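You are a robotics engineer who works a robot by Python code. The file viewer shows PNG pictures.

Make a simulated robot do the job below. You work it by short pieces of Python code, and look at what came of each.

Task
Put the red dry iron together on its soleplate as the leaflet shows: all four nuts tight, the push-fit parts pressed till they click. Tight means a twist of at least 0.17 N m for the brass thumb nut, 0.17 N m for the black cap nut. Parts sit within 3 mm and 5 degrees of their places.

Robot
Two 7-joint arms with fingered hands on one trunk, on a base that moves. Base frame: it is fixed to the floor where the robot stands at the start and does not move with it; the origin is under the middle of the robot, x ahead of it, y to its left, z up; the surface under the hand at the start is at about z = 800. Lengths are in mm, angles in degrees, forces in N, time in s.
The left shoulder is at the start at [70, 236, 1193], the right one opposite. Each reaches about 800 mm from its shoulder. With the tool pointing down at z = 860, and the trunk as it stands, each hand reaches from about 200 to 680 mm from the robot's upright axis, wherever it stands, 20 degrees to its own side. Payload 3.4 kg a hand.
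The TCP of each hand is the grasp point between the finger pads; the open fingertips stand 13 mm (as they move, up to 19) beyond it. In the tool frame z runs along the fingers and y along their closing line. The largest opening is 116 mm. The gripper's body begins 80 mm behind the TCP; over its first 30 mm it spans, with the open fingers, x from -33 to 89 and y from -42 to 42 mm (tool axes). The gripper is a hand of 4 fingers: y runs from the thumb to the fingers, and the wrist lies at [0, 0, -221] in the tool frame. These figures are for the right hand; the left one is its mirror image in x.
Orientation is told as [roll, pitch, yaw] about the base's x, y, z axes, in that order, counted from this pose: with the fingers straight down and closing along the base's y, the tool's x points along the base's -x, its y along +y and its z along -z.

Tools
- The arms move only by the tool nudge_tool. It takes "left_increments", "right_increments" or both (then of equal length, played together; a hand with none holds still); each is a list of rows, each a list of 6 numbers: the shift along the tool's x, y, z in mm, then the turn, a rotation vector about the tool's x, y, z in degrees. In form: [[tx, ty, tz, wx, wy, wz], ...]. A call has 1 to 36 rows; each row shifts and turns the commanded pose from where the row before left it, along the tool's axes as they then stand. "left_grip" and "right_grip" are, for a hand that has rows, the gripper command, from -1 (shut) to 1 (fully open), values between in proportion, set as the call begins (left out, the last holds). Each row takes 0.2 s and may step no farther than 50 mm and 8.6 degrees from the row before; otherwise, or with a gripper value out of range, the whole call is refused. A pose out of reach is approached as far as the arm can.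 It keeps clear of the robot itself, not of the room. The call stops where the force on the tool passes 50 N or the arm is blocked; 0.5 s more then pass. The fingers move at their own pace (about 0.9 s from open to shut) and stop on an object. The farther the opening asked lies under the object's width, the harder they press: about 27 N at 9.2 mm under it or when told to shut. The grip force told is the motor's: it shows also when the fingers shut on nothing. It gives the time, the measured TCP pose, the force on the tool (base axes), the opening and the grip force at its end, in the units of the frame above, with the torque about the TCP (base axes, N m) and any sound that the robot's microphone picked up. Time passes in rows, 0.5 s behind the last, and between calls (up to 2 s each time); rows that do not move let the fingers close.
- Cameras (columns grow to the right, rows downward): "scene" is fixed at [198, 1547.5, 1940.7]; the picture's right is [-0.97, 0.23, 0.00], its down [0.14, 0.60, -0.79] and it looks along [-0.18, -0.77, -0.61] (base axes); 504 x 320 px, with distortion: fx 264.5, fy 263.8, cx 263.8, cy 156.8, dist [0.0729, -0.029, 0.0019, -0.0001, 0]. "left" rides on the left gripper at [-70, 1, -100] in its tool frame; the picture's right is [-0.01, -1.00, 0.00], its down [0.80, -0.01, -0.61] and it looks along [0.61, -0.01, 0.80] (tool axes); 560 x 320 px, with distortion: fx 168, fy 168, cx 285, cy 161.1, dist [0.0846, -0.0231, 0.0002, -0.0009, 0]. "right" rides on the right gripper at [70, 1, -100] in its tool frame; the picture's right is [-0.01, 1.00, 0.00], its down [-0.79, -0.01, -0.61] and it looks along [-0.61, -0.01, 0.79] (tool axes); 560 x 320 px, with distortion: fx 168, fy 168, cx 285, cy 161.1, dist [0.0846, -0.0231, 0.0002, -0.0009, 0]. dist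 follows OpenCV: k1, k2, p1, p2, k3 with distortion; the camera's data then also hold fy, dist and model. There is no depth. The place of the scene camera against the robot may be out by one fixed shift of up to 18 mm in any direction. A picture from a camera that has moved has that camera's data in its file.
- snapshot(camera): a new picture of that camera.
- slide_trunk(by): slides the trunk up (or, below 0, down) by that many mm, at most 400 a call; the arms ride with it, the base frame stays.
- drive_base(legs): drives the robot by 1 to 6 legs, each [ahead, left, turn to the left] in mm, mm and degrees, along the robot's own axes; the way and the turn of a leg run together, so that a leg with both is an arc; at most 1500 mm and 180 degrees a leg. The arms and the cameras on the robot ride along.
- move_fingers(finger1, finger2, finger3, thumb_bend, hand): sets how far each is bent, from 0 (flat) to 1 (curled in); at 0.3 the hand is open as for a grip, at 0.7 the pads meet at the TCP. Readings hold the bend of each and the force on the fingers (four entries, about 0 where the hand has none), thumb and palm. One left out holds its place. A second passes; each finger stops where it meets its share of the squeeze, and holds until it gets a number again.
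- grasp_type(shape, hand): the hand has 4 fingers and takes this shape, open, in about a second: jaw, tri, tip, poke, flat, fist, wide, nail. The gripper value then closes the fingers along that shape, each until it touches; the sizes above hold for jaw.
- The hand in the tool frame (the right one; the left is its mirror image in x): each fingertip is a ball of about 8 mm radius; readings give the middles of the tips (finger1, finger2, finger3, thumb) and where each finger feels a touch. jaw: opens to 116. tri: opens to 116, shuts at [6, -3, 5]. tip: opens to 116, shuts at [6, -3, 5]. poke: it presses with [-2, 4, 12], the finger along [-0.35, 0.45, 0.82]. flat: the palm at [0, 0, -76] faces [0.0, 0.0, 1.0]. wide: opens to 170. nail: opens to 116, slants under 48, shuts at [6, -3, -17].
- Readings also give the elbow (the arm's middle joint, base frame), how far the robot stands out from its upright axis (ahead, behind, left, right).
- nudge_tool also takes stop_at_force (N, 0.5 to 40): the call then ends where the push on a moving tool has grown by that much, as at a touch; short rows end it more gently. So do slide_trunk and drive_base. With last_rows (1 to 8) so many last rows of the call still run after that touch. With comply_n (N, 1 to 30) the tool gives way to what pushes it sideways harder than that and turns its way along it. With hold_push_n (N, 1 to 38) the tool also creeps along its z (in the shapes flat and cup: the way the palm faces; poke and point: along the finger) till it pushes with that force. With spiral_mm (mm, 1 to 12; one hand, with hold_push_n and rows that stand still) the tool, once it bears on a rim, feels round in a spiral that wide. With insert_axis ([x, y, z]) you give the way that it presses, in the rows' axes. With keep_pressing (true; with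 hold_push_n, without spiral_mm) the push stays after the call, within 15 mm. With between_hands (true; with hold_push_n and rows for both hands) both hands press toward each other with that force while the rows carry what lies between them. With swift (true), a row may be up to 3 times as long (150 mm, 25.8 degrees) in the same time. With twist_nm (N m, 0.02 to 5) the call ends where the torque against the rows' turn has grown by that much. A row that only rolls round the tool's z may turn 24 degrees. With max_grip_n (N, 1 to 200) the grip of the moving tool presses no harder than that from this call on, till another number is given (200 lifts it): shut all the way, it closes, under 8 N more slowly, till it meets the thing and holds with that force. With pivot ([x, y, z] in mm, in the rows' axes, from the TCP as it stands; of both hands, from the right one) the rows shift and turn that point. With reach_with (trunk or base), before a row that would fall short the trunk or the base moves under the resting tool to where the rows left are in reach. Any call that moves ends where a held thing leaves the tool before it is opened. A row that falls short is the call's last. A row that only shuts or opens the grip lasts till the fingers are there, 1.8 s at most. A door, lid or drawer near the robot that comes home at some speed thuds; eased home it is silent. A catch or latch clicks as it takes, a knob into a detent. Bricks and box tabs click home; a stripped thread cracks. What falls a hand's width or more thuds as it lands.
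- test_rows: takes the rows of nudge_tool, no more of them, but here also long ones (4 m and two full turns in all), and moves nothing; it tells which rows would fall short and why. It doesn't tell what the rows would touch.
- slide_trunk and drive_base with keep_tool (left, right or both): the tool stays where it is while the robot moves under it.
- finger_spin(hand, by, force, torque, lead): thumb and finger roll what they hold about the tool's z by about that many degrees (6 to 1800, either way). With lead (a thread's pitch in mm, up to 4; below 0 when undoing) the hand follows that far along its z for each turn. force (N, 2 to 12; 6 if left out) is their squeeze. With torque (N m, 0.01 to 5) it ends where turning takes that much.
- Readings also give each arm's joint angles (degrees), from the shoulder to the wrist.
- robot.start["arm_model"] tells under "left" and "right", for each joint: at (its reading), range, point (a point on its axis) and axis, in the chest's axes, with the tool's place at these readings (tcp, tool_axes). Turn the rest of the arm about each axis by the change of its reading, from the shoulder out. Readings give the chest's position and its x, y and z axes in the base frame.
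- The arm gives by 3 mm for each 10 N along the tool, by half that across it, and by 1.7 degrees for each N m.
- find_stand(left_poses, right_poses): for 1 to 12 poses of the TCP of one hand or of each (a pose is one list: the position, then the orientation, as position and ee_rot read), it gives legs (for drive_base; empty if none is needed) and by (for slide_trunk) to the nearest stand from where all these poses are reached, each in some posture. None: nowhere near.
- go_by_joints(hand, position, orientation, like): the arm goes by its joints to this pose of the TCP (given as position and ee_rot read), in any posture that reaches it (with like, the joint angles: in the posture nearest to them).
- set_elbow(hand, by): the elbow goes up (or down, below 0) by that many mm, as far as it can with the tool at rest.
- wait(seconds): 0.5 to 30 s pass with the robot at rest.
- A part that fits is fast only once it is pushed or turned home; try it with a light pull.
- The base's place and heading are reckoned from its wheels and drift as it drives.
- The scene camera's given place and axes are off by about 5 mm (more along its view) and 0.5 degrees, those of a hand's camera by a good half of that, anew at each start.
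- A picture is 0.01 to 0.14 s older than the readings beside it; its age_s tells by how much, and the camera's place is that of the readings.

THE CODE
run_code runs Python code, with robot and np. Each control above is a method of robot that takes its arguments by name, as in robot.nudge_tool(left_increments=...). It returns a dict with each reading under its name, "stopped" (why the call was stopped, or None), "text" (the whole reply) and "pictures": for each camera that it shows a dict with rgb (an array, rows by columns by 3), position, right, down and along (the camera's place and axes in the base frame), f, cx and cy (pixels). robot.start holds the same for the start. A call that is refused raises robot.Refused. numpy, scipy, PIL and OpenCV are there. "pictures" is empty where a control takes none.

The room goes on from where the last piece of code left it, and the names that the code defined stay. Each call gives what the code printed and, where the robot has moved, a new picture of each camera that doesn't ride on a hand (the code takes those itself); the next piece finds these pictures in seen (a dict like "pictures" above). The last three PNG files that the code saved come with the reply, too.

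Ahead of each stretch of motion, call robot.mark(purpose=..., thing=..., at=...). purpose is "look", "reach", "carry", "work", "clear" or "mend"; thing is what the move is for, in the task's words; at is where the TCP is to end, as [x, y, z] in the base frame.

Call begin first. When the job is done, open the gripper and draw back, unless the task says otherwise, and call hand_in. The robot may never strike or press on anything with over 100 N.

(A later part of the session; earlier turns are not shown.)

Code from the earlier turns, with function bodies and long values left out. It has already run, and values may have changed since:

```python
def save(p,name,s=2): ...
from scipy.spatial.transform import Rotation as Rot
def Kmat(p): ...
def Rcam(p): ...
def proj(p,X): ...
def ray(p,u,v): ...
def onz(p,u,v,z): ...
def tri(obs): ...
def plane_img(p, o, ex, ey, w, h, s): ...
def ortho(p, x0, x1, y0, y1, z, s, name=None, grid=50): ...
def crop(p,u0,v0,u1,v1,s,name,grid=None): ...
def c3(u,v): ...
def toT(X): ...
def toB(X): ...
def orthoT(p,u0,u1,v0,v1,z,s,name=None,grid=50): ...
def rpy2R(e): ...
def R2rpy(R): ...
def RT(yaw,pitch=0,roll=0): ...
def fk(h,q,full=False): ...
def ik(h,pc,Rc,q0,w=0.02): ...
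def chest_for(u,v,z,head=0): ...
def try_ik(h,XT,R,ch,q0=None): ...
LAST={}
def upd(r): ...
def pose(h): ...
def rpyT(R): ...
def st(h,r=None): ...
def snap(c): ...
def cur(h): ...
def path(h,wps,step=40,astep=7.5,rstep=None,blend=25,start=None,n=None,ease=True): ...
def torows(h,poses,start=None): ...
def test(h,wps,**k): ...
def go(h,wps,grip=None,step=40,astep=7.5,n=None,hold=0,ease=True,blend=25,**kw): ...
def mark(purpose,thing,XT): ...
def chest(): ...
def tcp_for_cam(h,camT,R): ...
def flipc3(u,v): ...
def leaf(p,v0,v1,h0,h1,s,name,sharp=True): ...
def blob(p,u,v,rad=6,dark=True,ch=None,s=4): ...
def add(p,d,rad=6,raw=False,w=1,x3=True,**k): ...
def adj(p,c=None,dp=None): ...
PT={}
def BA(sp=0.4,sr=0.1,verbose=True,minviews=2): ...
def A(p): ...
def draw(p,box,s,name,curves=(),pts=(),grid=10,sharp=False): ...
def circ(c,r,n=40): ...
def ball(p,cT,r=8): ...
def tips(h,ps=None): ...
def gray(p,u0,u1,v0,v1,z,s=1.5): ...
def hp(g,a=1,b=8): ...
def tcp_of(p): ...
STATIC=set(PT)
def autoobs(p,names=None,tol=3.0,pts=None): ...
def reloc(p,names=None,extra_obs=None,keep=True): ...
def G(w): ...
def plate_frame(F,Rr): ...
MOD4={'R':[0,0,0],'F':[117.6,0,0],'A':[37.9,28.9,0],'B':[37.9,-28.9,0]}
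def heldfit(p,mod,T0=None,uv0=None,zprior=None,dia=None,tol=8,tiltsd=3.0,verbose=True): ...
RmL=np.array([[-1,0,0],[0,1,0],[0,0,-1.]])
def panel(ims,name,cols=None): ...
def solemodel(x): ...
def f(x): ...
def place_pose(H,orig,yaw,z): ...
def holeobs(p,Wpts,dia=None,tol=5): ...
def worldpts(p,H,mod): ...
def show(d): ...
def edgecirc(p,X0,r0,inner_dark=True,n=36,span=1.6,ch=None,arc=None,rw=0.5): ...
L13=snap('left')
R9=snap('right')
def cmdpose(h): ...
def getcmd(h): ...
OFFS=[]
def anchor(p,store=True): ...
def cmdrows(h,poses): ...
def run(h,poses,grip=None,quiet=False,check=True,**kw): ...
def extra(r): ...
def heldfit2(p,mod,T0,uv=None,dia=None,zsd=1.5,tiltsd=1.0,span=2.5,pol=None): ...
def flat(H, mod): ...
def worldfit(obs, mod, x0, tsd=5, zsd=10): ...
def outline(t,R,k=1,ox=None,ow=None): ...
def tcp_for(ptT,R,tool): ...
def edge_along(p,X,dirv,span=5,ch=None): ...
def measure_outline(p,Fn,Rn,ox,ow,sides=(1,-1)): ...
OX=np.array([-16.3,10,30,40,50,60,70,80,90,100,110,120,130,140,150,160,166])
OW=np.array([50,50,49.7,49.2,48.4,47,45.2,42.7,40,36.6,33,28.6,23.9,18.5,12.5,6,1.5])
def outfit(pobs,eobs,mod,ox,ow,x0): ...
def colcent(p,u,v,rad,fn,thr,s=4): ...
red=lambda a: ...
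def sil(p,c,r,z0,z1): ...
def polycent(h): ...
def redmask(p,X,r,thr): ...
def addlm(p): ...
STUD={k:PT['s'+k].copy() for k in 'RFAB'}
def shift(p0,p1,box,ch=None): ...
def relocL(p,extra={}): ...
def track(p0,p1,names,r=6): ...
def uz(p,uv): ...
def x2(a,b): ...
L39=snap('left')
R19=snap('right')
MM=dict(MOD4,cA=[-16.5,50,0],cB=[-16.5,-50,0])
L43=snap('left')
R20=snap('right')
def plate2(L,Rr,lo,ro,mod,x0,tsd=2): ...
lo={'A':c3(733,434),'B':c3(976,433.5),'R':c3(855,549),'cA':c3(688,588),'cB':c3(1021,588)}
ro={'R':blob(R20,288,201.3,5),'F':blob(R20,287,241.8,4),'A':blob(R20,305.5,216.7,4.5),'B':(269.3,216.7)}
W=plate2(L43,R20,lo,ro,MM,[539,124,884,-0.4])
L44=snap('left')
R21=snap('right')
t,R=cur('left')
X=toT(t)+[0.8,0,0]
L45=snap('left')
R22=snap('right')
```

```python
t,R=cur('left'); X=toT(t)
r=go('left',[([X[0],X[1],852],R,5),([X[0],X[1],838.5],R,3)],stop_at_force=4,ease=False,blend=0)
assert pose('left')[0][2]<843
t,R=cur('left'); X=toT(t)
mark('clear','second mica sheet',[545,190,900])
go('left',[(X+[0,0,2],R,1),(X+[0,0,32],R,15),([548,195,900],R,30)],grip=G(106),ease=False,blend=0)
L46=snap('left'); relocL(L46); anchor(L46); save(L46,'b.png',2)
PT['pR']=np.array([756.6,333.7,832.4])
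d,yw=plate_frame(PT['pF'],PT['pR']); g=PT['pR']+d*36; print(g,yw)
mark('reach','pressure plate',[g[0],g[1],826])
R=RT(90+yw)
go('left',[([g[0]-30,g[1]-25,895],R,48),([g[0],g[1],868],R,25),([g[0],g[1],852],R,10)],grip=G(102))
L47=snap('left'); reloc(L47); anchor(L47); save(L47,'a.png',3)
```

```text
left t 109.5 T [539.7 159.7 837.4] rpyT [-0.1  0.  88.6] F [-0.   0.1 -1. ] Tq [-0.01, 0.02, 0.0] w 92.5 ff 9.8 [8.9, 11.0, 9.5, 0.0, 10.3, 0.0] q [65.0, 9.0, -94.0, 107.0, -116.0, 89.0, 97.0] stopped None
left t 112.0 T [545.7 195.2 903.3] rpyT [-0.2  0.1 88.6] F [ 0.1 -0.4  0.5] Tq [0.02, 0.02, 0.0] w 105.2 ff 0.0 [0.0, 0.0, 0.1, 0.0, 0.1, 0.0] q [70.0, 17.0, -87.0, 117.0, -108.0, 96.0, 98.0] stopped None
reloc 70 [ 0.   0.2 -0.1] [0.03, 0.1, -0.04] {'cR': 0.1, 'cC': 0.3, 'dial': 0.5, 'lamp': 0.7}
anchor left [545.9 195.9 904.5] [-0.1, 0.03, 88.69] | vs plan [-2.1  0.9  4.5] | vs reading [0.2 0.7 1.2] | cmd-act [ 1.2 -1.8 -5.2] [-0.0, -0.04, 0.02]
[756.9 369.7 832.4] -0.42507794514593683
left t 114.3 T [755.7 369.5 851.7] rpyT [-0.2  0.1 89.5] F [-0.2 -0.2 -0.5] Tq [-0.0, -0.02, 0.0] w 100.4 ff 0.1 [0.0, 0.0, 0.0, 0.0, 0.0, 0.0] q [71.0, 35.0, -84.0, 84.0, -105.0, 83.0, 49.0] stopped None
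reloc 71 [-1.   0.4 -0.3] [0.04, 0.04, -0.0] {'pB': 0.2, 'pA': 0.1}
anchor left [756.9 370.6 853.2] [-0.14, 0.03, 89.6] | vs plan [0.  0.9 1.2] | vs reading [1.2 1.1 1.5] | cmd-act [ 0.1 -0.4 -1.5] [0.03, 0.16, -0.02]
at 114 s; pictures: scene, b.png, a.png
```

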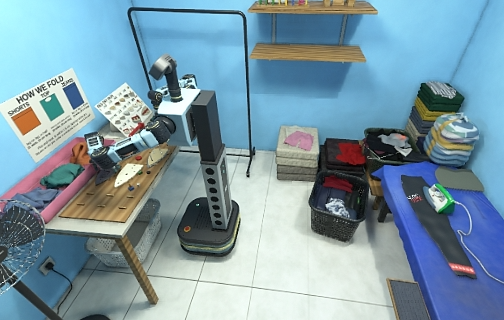

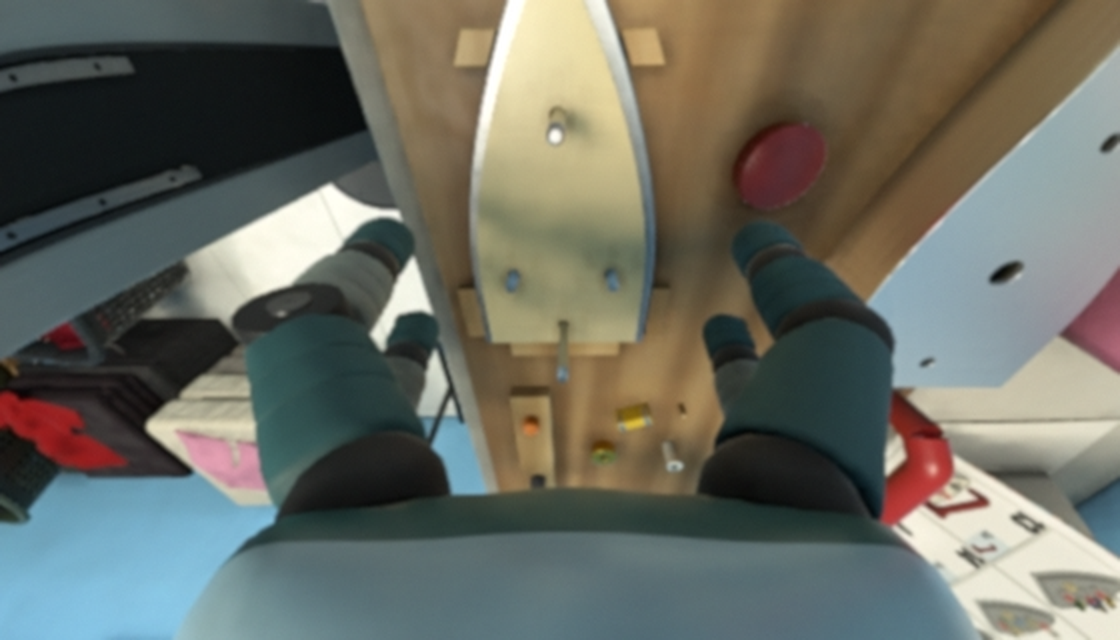

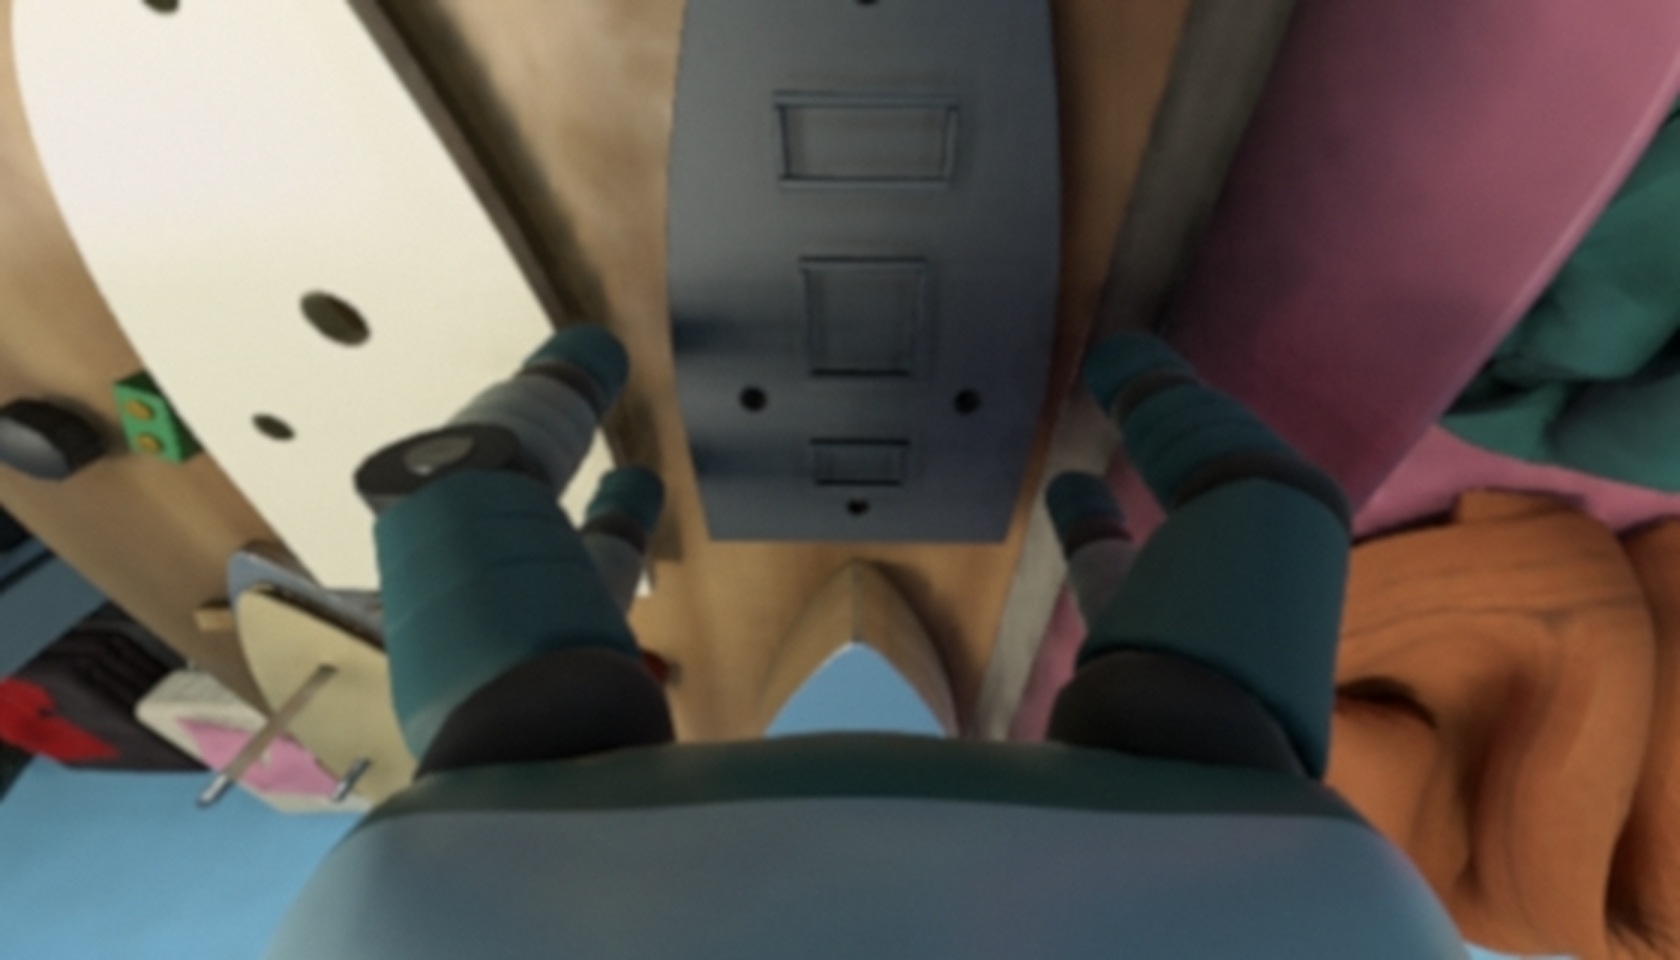

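```python
OFFS[:]=[o for o in OFFS if np.linalg.norm(o[3])<3.2]
print(toT(onz(A(L47),*blob(L47,*c3(857,507),6),832.4)))
orthoT(A(L47),700,815,310,460,834,9,'b.png',10)
go('left',[([g[0],g[1],838],R,5),([g[0],g[1],826.3],R,3)],grip=G(105),stop_at_force=3,ease=False,blend=0)
L48=snap('left'); reloc(L48); anchor(L48,False); save(L48,'a.png',2)
```

```text
[756.3 333.5 832.4]
left t 116.2 T [755.4 368.9 824.3] rpyT [-0.1  0.1 89.5] F [ 0.1 -0.2 -1. ] Tq [-0.01, 0.02, -0.04] w 103.8 ff 0.1 [0.1, 0.0, 0.1, 0.0, 0.1, 0.0] q [68.0, 34.0, -85.0, 82.0, -107.0, 80.0, 48.0] stopped None
reloc 72 [0.3 0.3 0.2] [0.01, 0.0, 0.03] {'pB': 0.2, 'pA': 0.2}
anchor left [756.  370.  825.4] [-0.03, -0.1, 89.59] | vs plan [-0.9  0.3 -0.9] | vs reading [0.6 1.  1.1] | cmd-act [ 0.8 -0.9 -0.3] [-0.06, 0.2, -0.04]
at 116 s; pictures: scene, b.png, a.png
```

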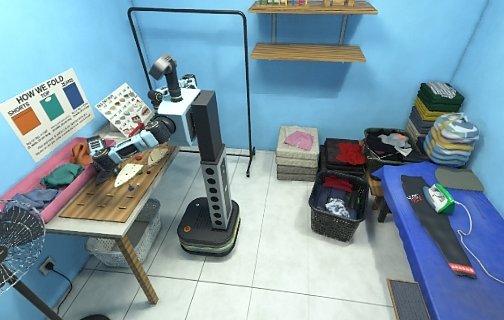

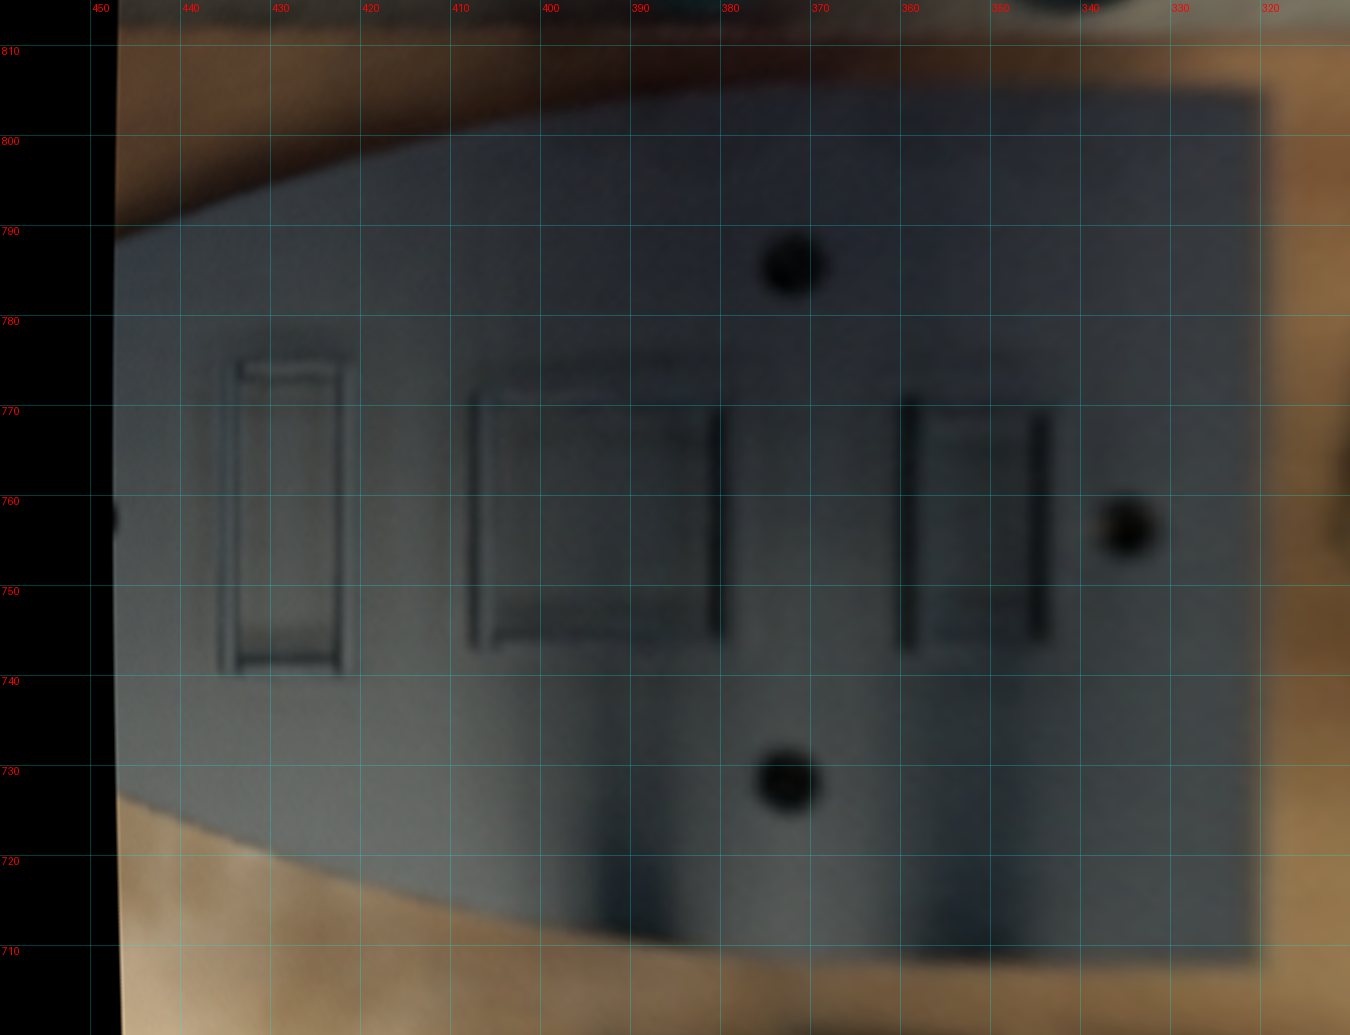

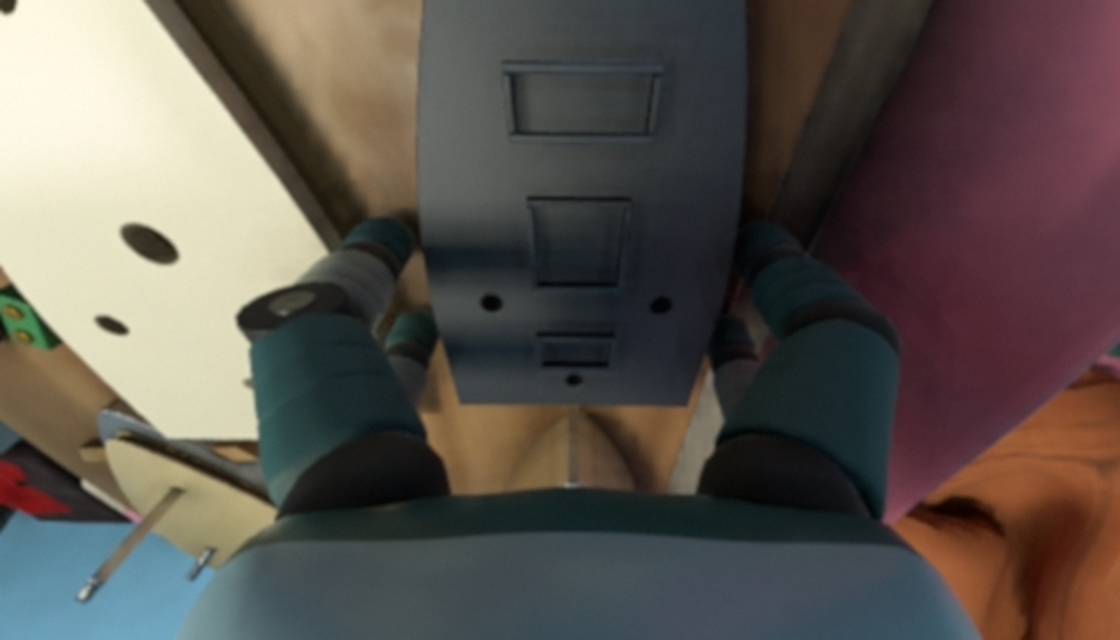

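```python
R23=snap('right'); reloc(R23)
panel([crop(R23,248,152,332,245,9,None,10),crop(R9,248,152,332,245,9,None,10)],'a.png')
def solepose(z): return np.array([539.2,124.4,z]),Rot.from_euler('z',90-0.4,degrees=True).as_matrix()
draw(A(L48),(30,195,150,310),9,'b.png',[outline(*solepose(826.5),ox=OX,ow=OW)])
draw(A(L46),(220,0,345,200),5,'c.png',[outline(*solepose(826.5),ox=OX,ow=OW)])
```

```text
reloc 73 [-0.1 -0.3 -0.6] [-0.02, 0.07, 0.01] {'spR': 0.2, 'nut2': 0.2, 'nut1': 0.3}
at 116 s; pictures: a.png, b.png, c.png
```

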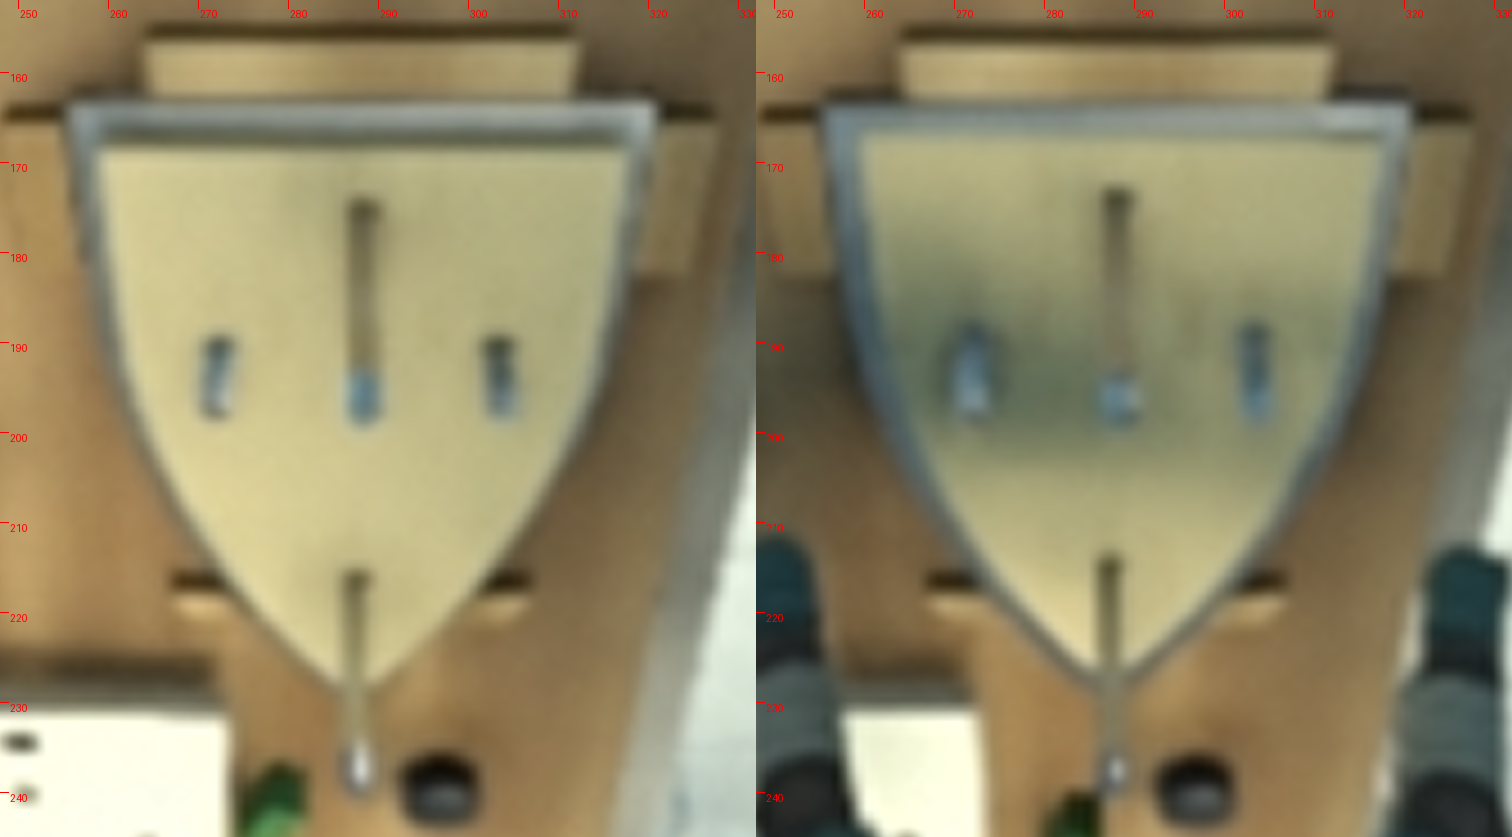

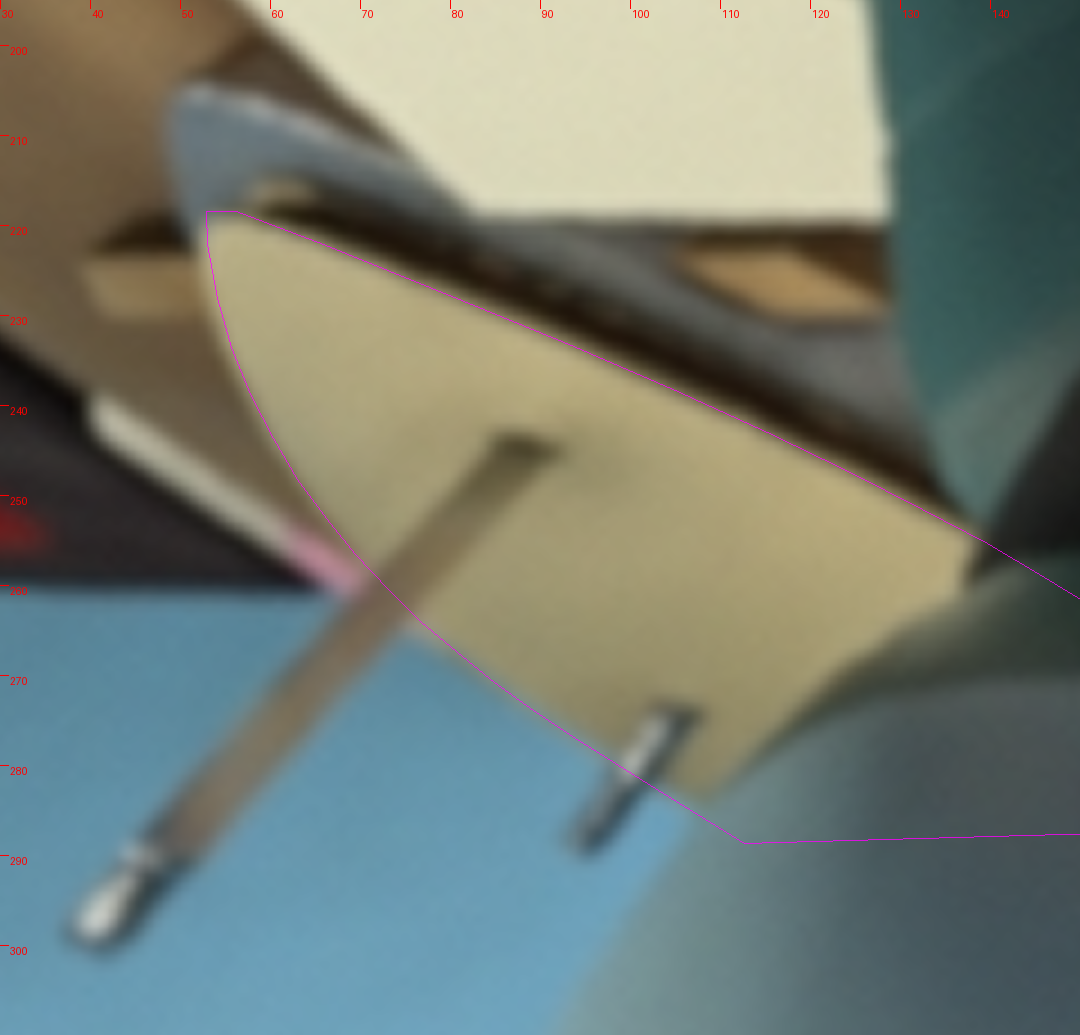

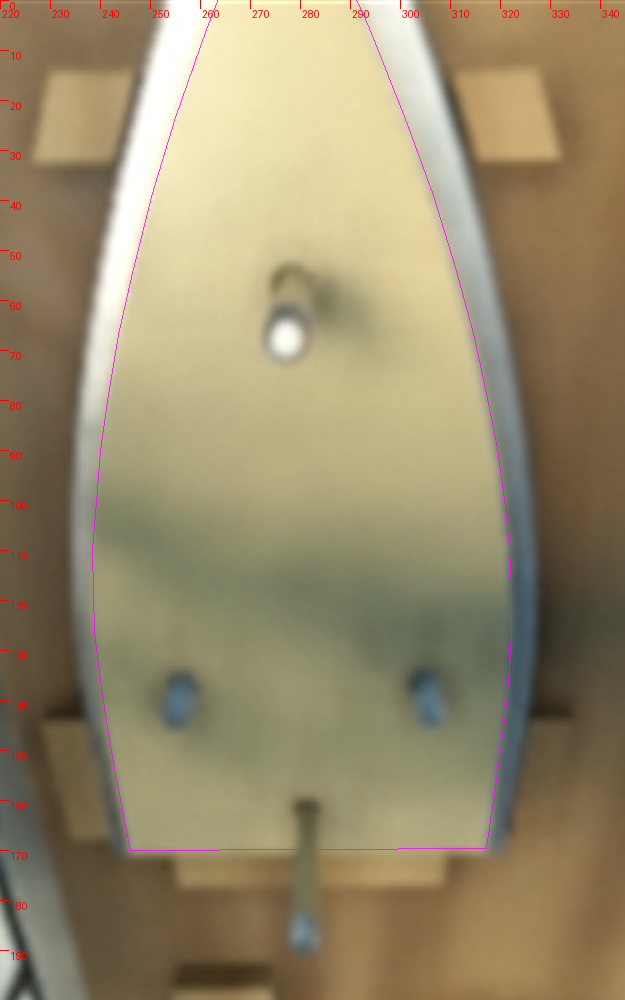

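```python
t,R=cur('left'); X=toT(t)
for n in ('pF','pR','pA','pB'): STATIC.discard(n)
run('left',[(t,R)]*4,grip=-1,max_grip_n=20); print(LAST['left_fingertips'])
mark('carry','pressure plate',[540,160,840])
go('left',[(X+[0,0,16],R)],step=8,hold=2); print(LAST['left_fingertips'])
L49=snap('left'); anchor(L49,False); save(L49,'a.png',3)
```

```text
left t 117.6 T [755.7 369.1 824.3] rpyT [-0.1  0.1 89.5] F [1.4 1.3 0.3] Tq [-0.03, -0.0, -0.01] w 93.8 ff 20.2 [18.4, 19.2, 19.7, 0.1, 20.0, 0.0] q [68.0, 34.0, -85.0, 82.0, -107.0, 80.0, 48.0] stopped None
[[-18.5, 52.0, 5.2], [18.9, 53.2, 5.2], [18.8, -55.8, 5.3], [-19.2, -53.9, 5.1]]
left t 119.7 T [756.8 368.6 841.6] rpyT [ 0.1 -0.1 89.7] F [ 0.2  0.3 -6.3] Tq [-0.12, 0.01, 0.0] w 93.8 ff 19.8 [19.4, 20.1, 19.2, 0.0, 20.4, 0.0] q [70.0, 34.0, -84.0, 83.0, -106.0, 82.0, 49.0] stopped None
[[-18.5, 52.0, 5.2], [18.9, 53.2, 5.2], [18.8, -55.8, 5.3], [-18.8, -53.1, 4.9]]
anchor left [757.7 369.6 842. ] [0.16, -0.14, 89.66] | vs plan [ 1.7 -0.4  0.6] | vs reading [0.9 1.  0.4] | cmd-act [-1.1 -0.5 -0.8] [-0.11, 0.0, -0.11]
at 120 s; pictures: scene, a.png
```

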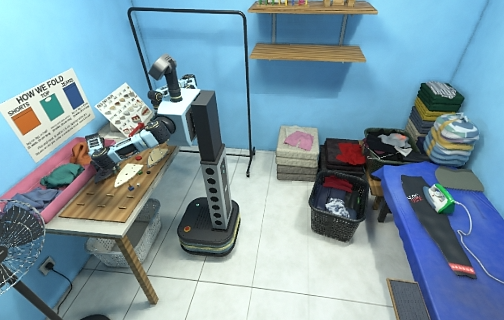

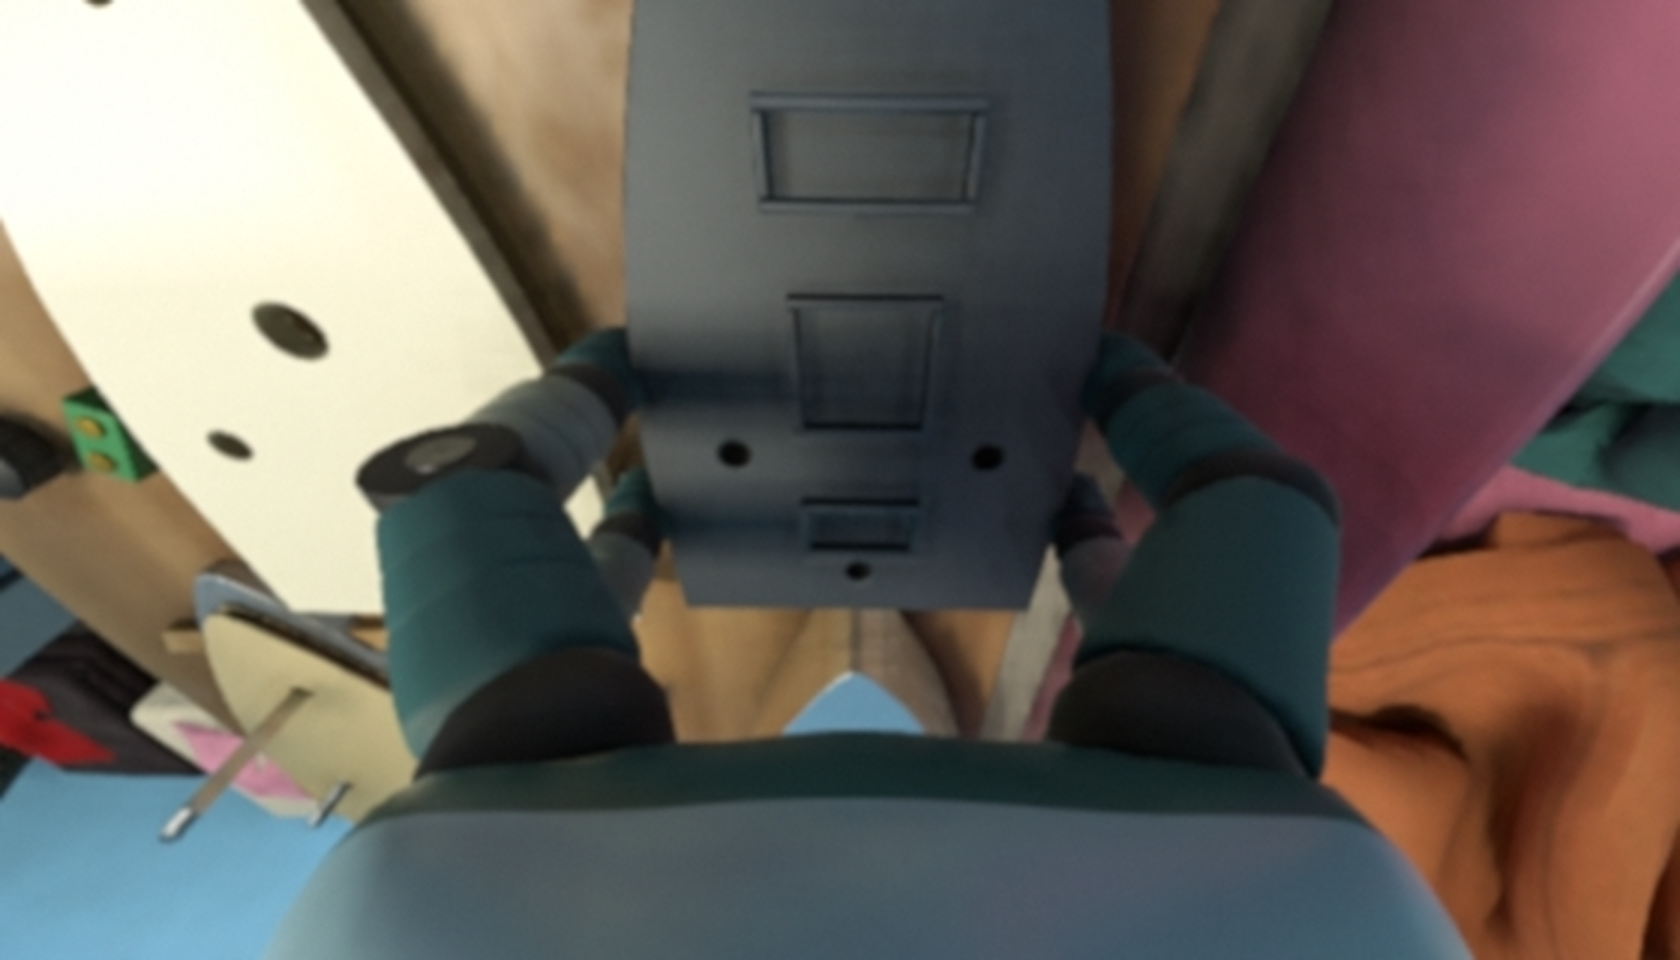

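```python
MP=dict(MOD4,cA=[-15.5,48.8,0],cB=[-15.5,-48.8,0])
uv={'A':blob(L49,*c3(734,454),8),'B':blob(L49,*c3(987,457),8),'R':blob(L49,*c3(858,570),6)}
H=heldfit2(L49,{k:MP[k] for k in uv},(np.array([36.4,0,-7.]),RmL),uv=uv,zsd=0.7,tiltsd=0.5)
SR=np.array([539.3,124.5,879]); SY=-0.45
X,R=place_pose(flat(H,MOD4),SR,SY,892); print(X,rpyT(R))
t,R0_=cur('left'); X0=toT(t)
go('left',[(X0+[-8,-5,45],R0_,22),([620,240,903],R,35),([X[0],X[1],898],R,25),(X,R,5)],hold=2)
L50=snap('left'); R24=snap('right'); relocL(L50,{}); anchor(L50); reloc(R24); print(LAST['left_fingertips'])
save(L50,'a.png',3); crop(R24,250,180,330,265,12,'b.png',5)
```

```text
held: d [0.02, 0.32, 0.06, -0.03, 0.2, 0.52] res [-0.0, 0.0, 0.0, 0.0, 0.0, -0.1] {'A': [-1.7, 28.9, -6.8], 'B': [-1.2, -28.9, -6.8], 'R': [36.4, 0.3, -6.9]}
[539.6 160.9 885.2] [ 0.   0.  90.1]
left t 124.0 T [540.9 162.1 884.7] rpyT [ 0.3 -0.1 90.2] F [-1.  -0.6 -6.3] Tq [-0.07, -0.01, -0.01] w 93.8 ff 19.7 [19.6, 20.0, 19.3, 0.0, 20.2, 0.0] q [69.0, 10.0, -90.0, 111.0, -110.0, 94.0, 100.0] stopped None
reloc 75 [-0.5  0.1 -1. ] [0.06, 0.01, -0.03] {'cR': 0.0, 'dial': 0.1, 'lamp': 0.2}
anchor left [540.8 161.8 885.9] [0.32, -0.13, 90.22] | vs plan [1.2 0.9 0.7] | vs reading [-0.1 -0.3  1.2] | cmd-act [-2.  -1.1 -1.1] [-0.04, -0.18, -0.14]
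reloc 76 [-0.2 -0.3 -0.7] [-0.03, 0.07, 0.02] {'spR': 0.0, 'nut2': 0.1, 'nut1': 0.2}
[[-18.5, 52.0, 5.2], [18.9, 53.2, 5.2], [18.8, -55.8, 5.3], [-18.8, -53.1, 4.9]]
at 124 s; pictures: scene, a.png, b.png
```

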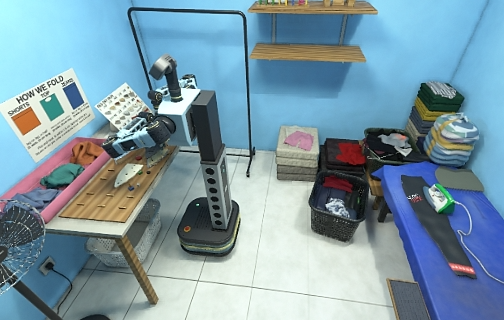

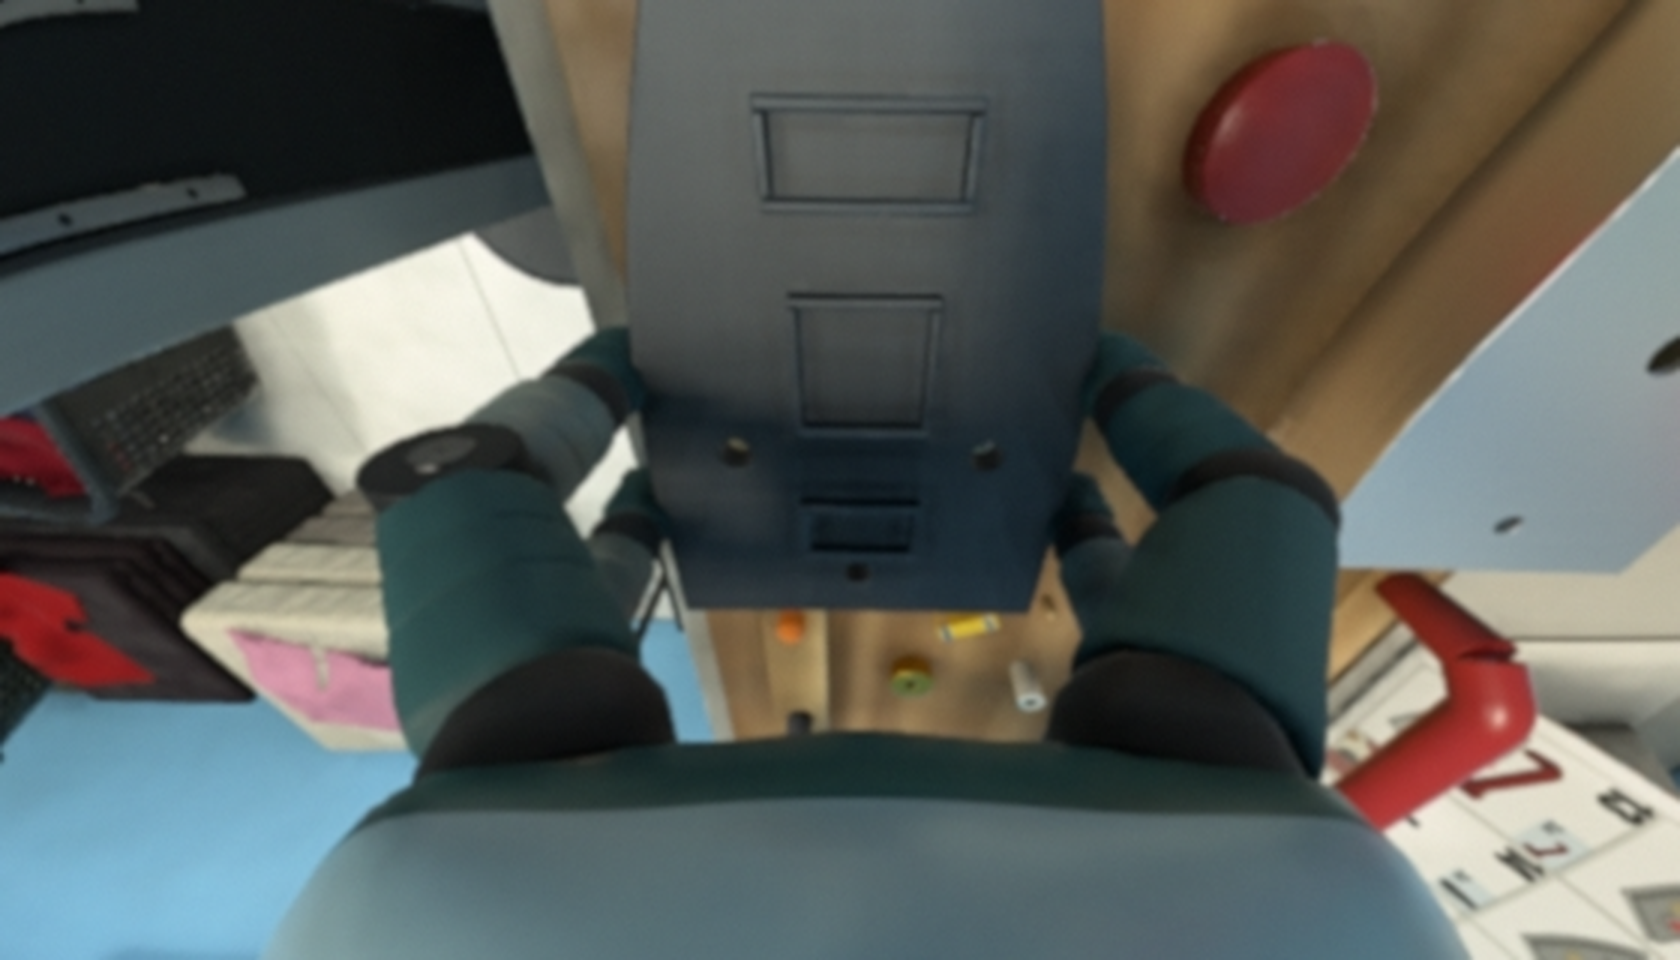

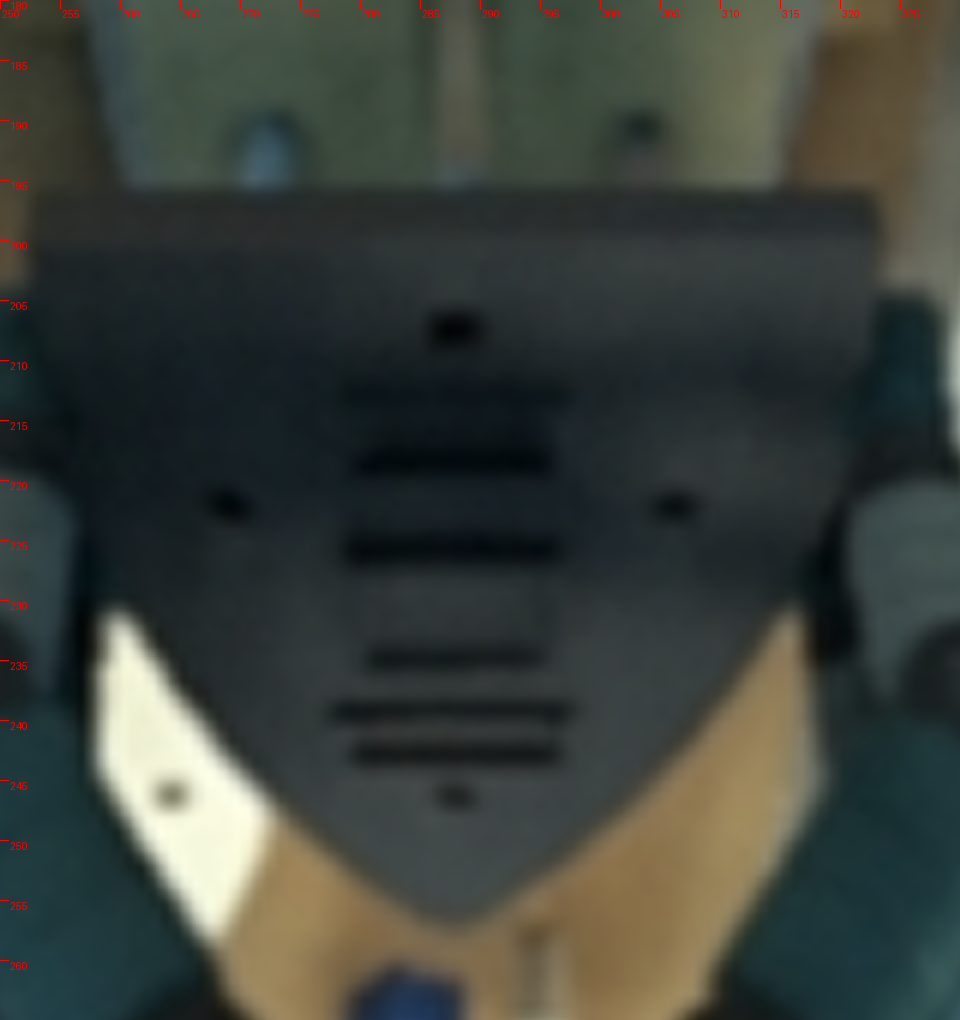

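```python
lo={'A':c3(734.5,454),'B':c3(986.5,457),'R':blob(L50,*c3(857,572),6)}
ro={'R':blob(R24,287.8,207.4,4.5),'F':blob(R24,287.8,246.3,3),'A':blob(R24,306.3,222.2,4.5),'B':blob(R24,269,222.2,4.5)}
W=plate2(L50,R24,lo,ro,MP,[539,124,892,-0.4])
for n in 'RF': print(n,'right cam u',toT(onz(A(R24),*ro[n],W[n][2])))
print('studs, right cam now',toT(onz(A(R23),288.3,198.4,878.6)),toT(onz(A(R23),287.9,239.8,879)))
print('L46 front tip',edgecirc(L46,STUD['F'],2,inner_dark=False,span=1.2))
```

```text
pose [540.74, 125.24, 894.06, 0.04, 0.31, 2.65] res [-0.3, -0.2, -0.1, -0.1, 0.3, 1.0, -0.2, -0.0, -0.5, 0.4, -0.3, -0.3, 0.3, -0.1]
{'R': [540.7, 125.2, 894.1], 'F': [540.7, 242.7, 888.6]}
R right cam u [540.4 125.3 894.1]
F right cam u [539.6 241.2 888.6]
studs, right cam now [539.4 124.3 878.6] [539.6 242.5 879. ]
L46 front tip (array([540.4, 242.4, 879.4]), 1.91)
at 124 s; pictures: none, as the robot has not moved
```

```python
print(lo,ro,uv, shift(L49,L50,(245,25,335,75)),shift(L49,L50,(260,160,312,195)))
lo=dict(uv)
W=plate2(L50,R24,lo,ro,MP,[539,124,892,-0.4],tsd=0.3)
print(show(worldpts(L50,H,MOD4)))
for n in 'RFAB': print(n,'right cam',toT(onz(A(R24),*ro[n],892.7)))
```

```text
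{'A': (244.5, 151.0), 'B': (328.5, 152.0), 'R': (285.1931692241787, 190.0551462493133)} {'R': (287.7754977502292, 207.6809228481751), 'F': (287.9503873624177, 244.85418524190072), 'A': (306.1301553811183, 222.32895298610364), 'B': (268.97571762340567, 222.01473411093522)} {'A': (244.234186165678, 150.76156291864297), 'B': (328.6747775322434, 152.17658642437075), 'R': (285.39963426630777, 189.80237670585993)} [-0.1  0.1] [-0.4  0.2]
pose [540.72, 125.35, 892.97, -0.01, 0.03, 0.59] res [-0.1, -0.0, -0.1, -0.1, 0.1, 0.1, -0.2, -0.6, -0.5, 2.2, -0.3, -0.2, 0.3, 0.2]
{'R': [540.7, 125.3, 893.0], 'F': [540.7, 242.9, 891.8]}
{'R': [540.7, 125.4, 892.8], 'F': [541.3, 243.0, 892.6], 'A': [512.0, 163.4, 892.9], 'B': [569.8, 163.1, 892.6]}
R right cam [540.4 127.1 892.7]
F right cam [539.7 233.1 892.7]
A right cam [511.3 163.5 892.7]
B right cam [570.  162.5 892.7]
at 124 s; pictures: none, as the robot has not moved
```

```python
def rotz(R,a): return Rot.from_euler('z',a,degrees=True).as_matrix()@R
t,R=cur('left'); X=toT(t)+[-0.5,-0.7,-3.5]
go('left',[(X,rotz(R,-0.3))],n=3,ease=False)
L51=snap('left'); R25=snap('right'); relocL(L51,{}); anchor(L51); reloc(R25)
print(show(worldpts(L51,H,MOD4)))
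z=worldpts(L51,H,MOD4)['R'][2]
for n in 'RAB':
    c=blob(R25,*(np.array(ro[n])+[0,-1.7]),4.5); print(n,'right cam',toT(onz(A(R25),*c,z)))
crop(R25,250,180,330,265,12,'b.png',5)
```

```text
left t 124.9 T [538.6 160.8 881.8] rpyT [ 0.3 -0.1 90.2] F [ 0.8 -0.8 -5.4] Tq [-0.11, 0.01, -0.01] w 93.8 ff 20.0 [19.9, 19.8, 19.4, 0.0, 20.5, 0.0] q [69.0, 10.0, -90.0, 110.0, -111.0, 94.0, 100.0] stopped None
reloc 77 [-0.6 -0.3 -0.3] [-0.01, 0.12, 0.02] {'cR': 0.2, 'dial': 0.1, 'lamp': 0.2}
anchor left [538.9 161.5 883.1] [0.34, -0.13, 90.23] | vs plan [-1.4  0.3  0.6] | vs reading [0.3 0.6 1.3] | cmd-act [-0.7 -1.7 -1.8] [-0.05, -0.2, -0.44]
reloc 78 [-0.2 -0.3 -0.7] [-0.03, 0.07, 0.01] {'spR': 0.0, 'nut2': 0.1, 'nut1': 0.2}
{'R': [538.8, 125.0, 889.9], 'F': [539.4, 242.6, 889.8], 'A': [510.1, 163.1, 890.1], 'B': [567.9, 162.8, 889.7]}
R right cam [538.5 125.5 889.9]
A right cam [509.9 162.2 889.9]
B right cam [568.3 161.5 889.9]
at 125 s; pictures: scene, b.png
```

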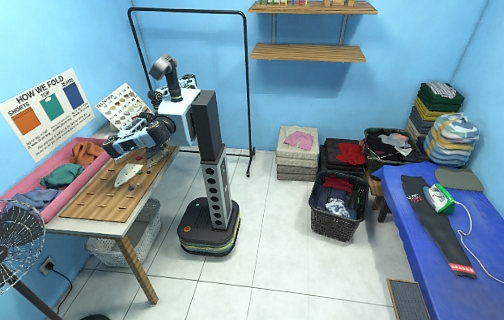

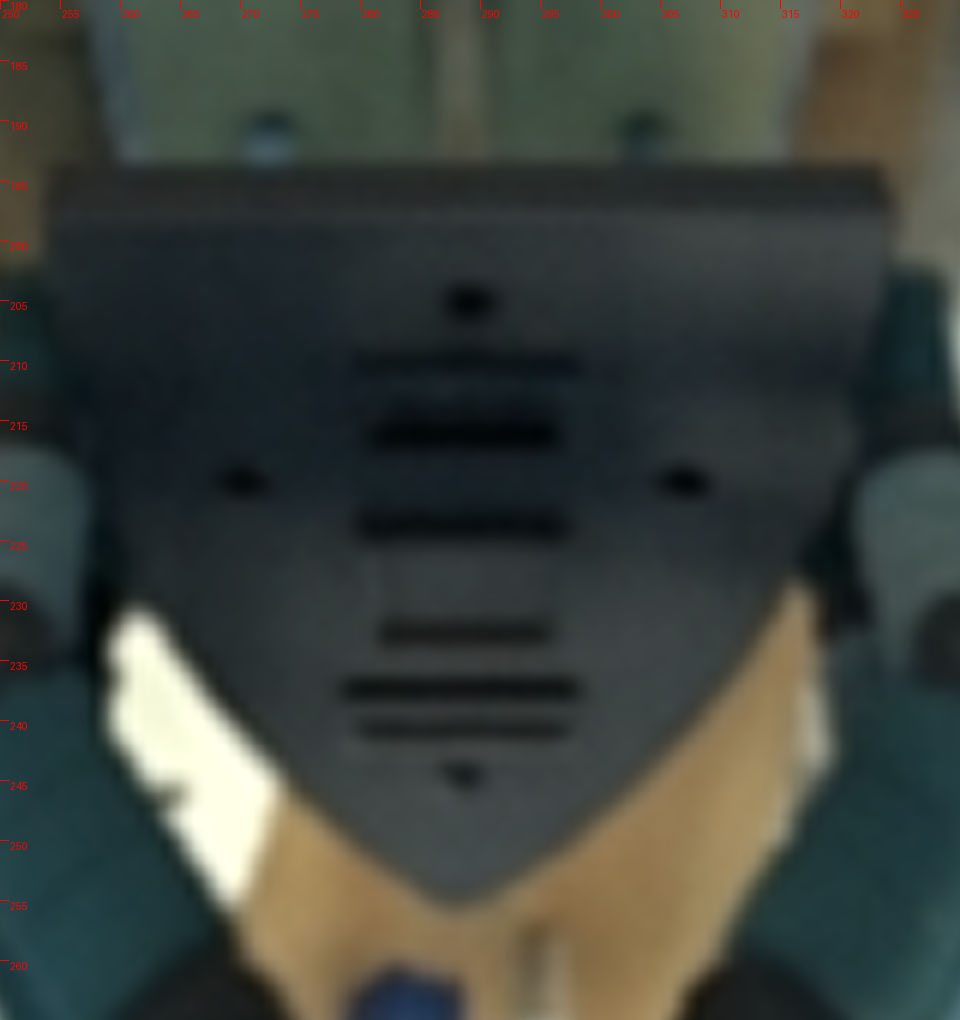

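```python
print(PT)
print(STUD, MOD4)
print(toT(cur('left')[0]), rpyT(cur('left')[1]))
pL=snap('left'); pR=snap('right'); pS=snap('scene')
save(pL,'L.png',3); save(pR,'R.png',3); save(pS,'S.png',3)
```

```text
(h, wps, step=40, astep=7.5, rstep=None, blend=25, start=None, n=None, ease=True)
{'cC': array([755.4, 172.6, 852.9]), 'cF': array([756. , 231.1, 853.4]), 'cR': array([755.1, 112.5, 853.2]), 'eA': array([609.3, 577.8, 826.7]), 'eB': array([667.5, 577. , 826.3]), 'eF': array([639.2, 656.9, 826.4]), 'eR': array([638.2, 539.3, 826.4]), 'm1A': array([492.8, 578.4, 824.9]), 'm1B': array([550.6, 578. , 824.9]), 'm1F': array([522.4, 657.7, 825.2]), 'm1R': array([521.4, 540.4, 825.1]), 'm2A': array([730.4, 571.6, 825.2]), 'm2B': array([788.2, 571.2, 825.2]), 'm2R': array([759.1, 533.5, 825.2]), 'nut1': array([718.7,  42.8, 827.7]), 'nut2': array([573.2, -38.3, 826.7]), 'pA': array([727.8, 371.6, 832.3]), 'pB': array([785.8, 371.4, 832.6]), 'pF': array([757.5, 451.4, 832.4]), 'spL': array([517.6, 469.5, 835.8]), 'spR': array([638.5, -38.8, 835.1]), 'tC': array([629.3, 390.2, 831.1]), 'tF': array([629.6, 448.3, 831.3]), 'tHF': array([629.9, 471.3, 831.3]), 'tHR': array([628.6, 304.9, 831. ]), 'tL': array([597. , 358.3, 831.1]), 'tR': array([628.9, 330.1, 831.1]), 'dial': array([649.5, 218.2, 819.1]), 'hA': array([509.5, 161.4, 884.3]), 'hB': array([567.2, 161.5, 884.1]), 'hR': array([538.2, 123.6, 884.5]), 'lamp': array([507.8,  11.6, 824.4]), 'sA': array([511. , 163.3, 845.9]), 'sB': array([568.4, 162.2, 844.7]), 'sF': array([539.9, 242.5, 879.4]), 'sR': array([539.2, 124.1, 878.6]), 'm2F': array([760.2, 651.1, 825.2]), 'pR': array([756.6, 333.7, 832.4])}
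{'R': array([539.2, 124.1, 878.6]), 'F': array([539.9, 242.5, 879.4]), 'A': array([511. , 163.3, 845.9]), 'B': array([568.4, 162.2, 844.7])} {'R': [0, 0, 0], 'F': [117.6, 0, 0], 'A': [37.9, 28.9, 0], 'B': [37.9, -28.9, 0]}
[538.9 161.5 883.1] [ 0.3 -0.1 90.2]
at 125 s; pictures: L.png, R.png, S.png
```

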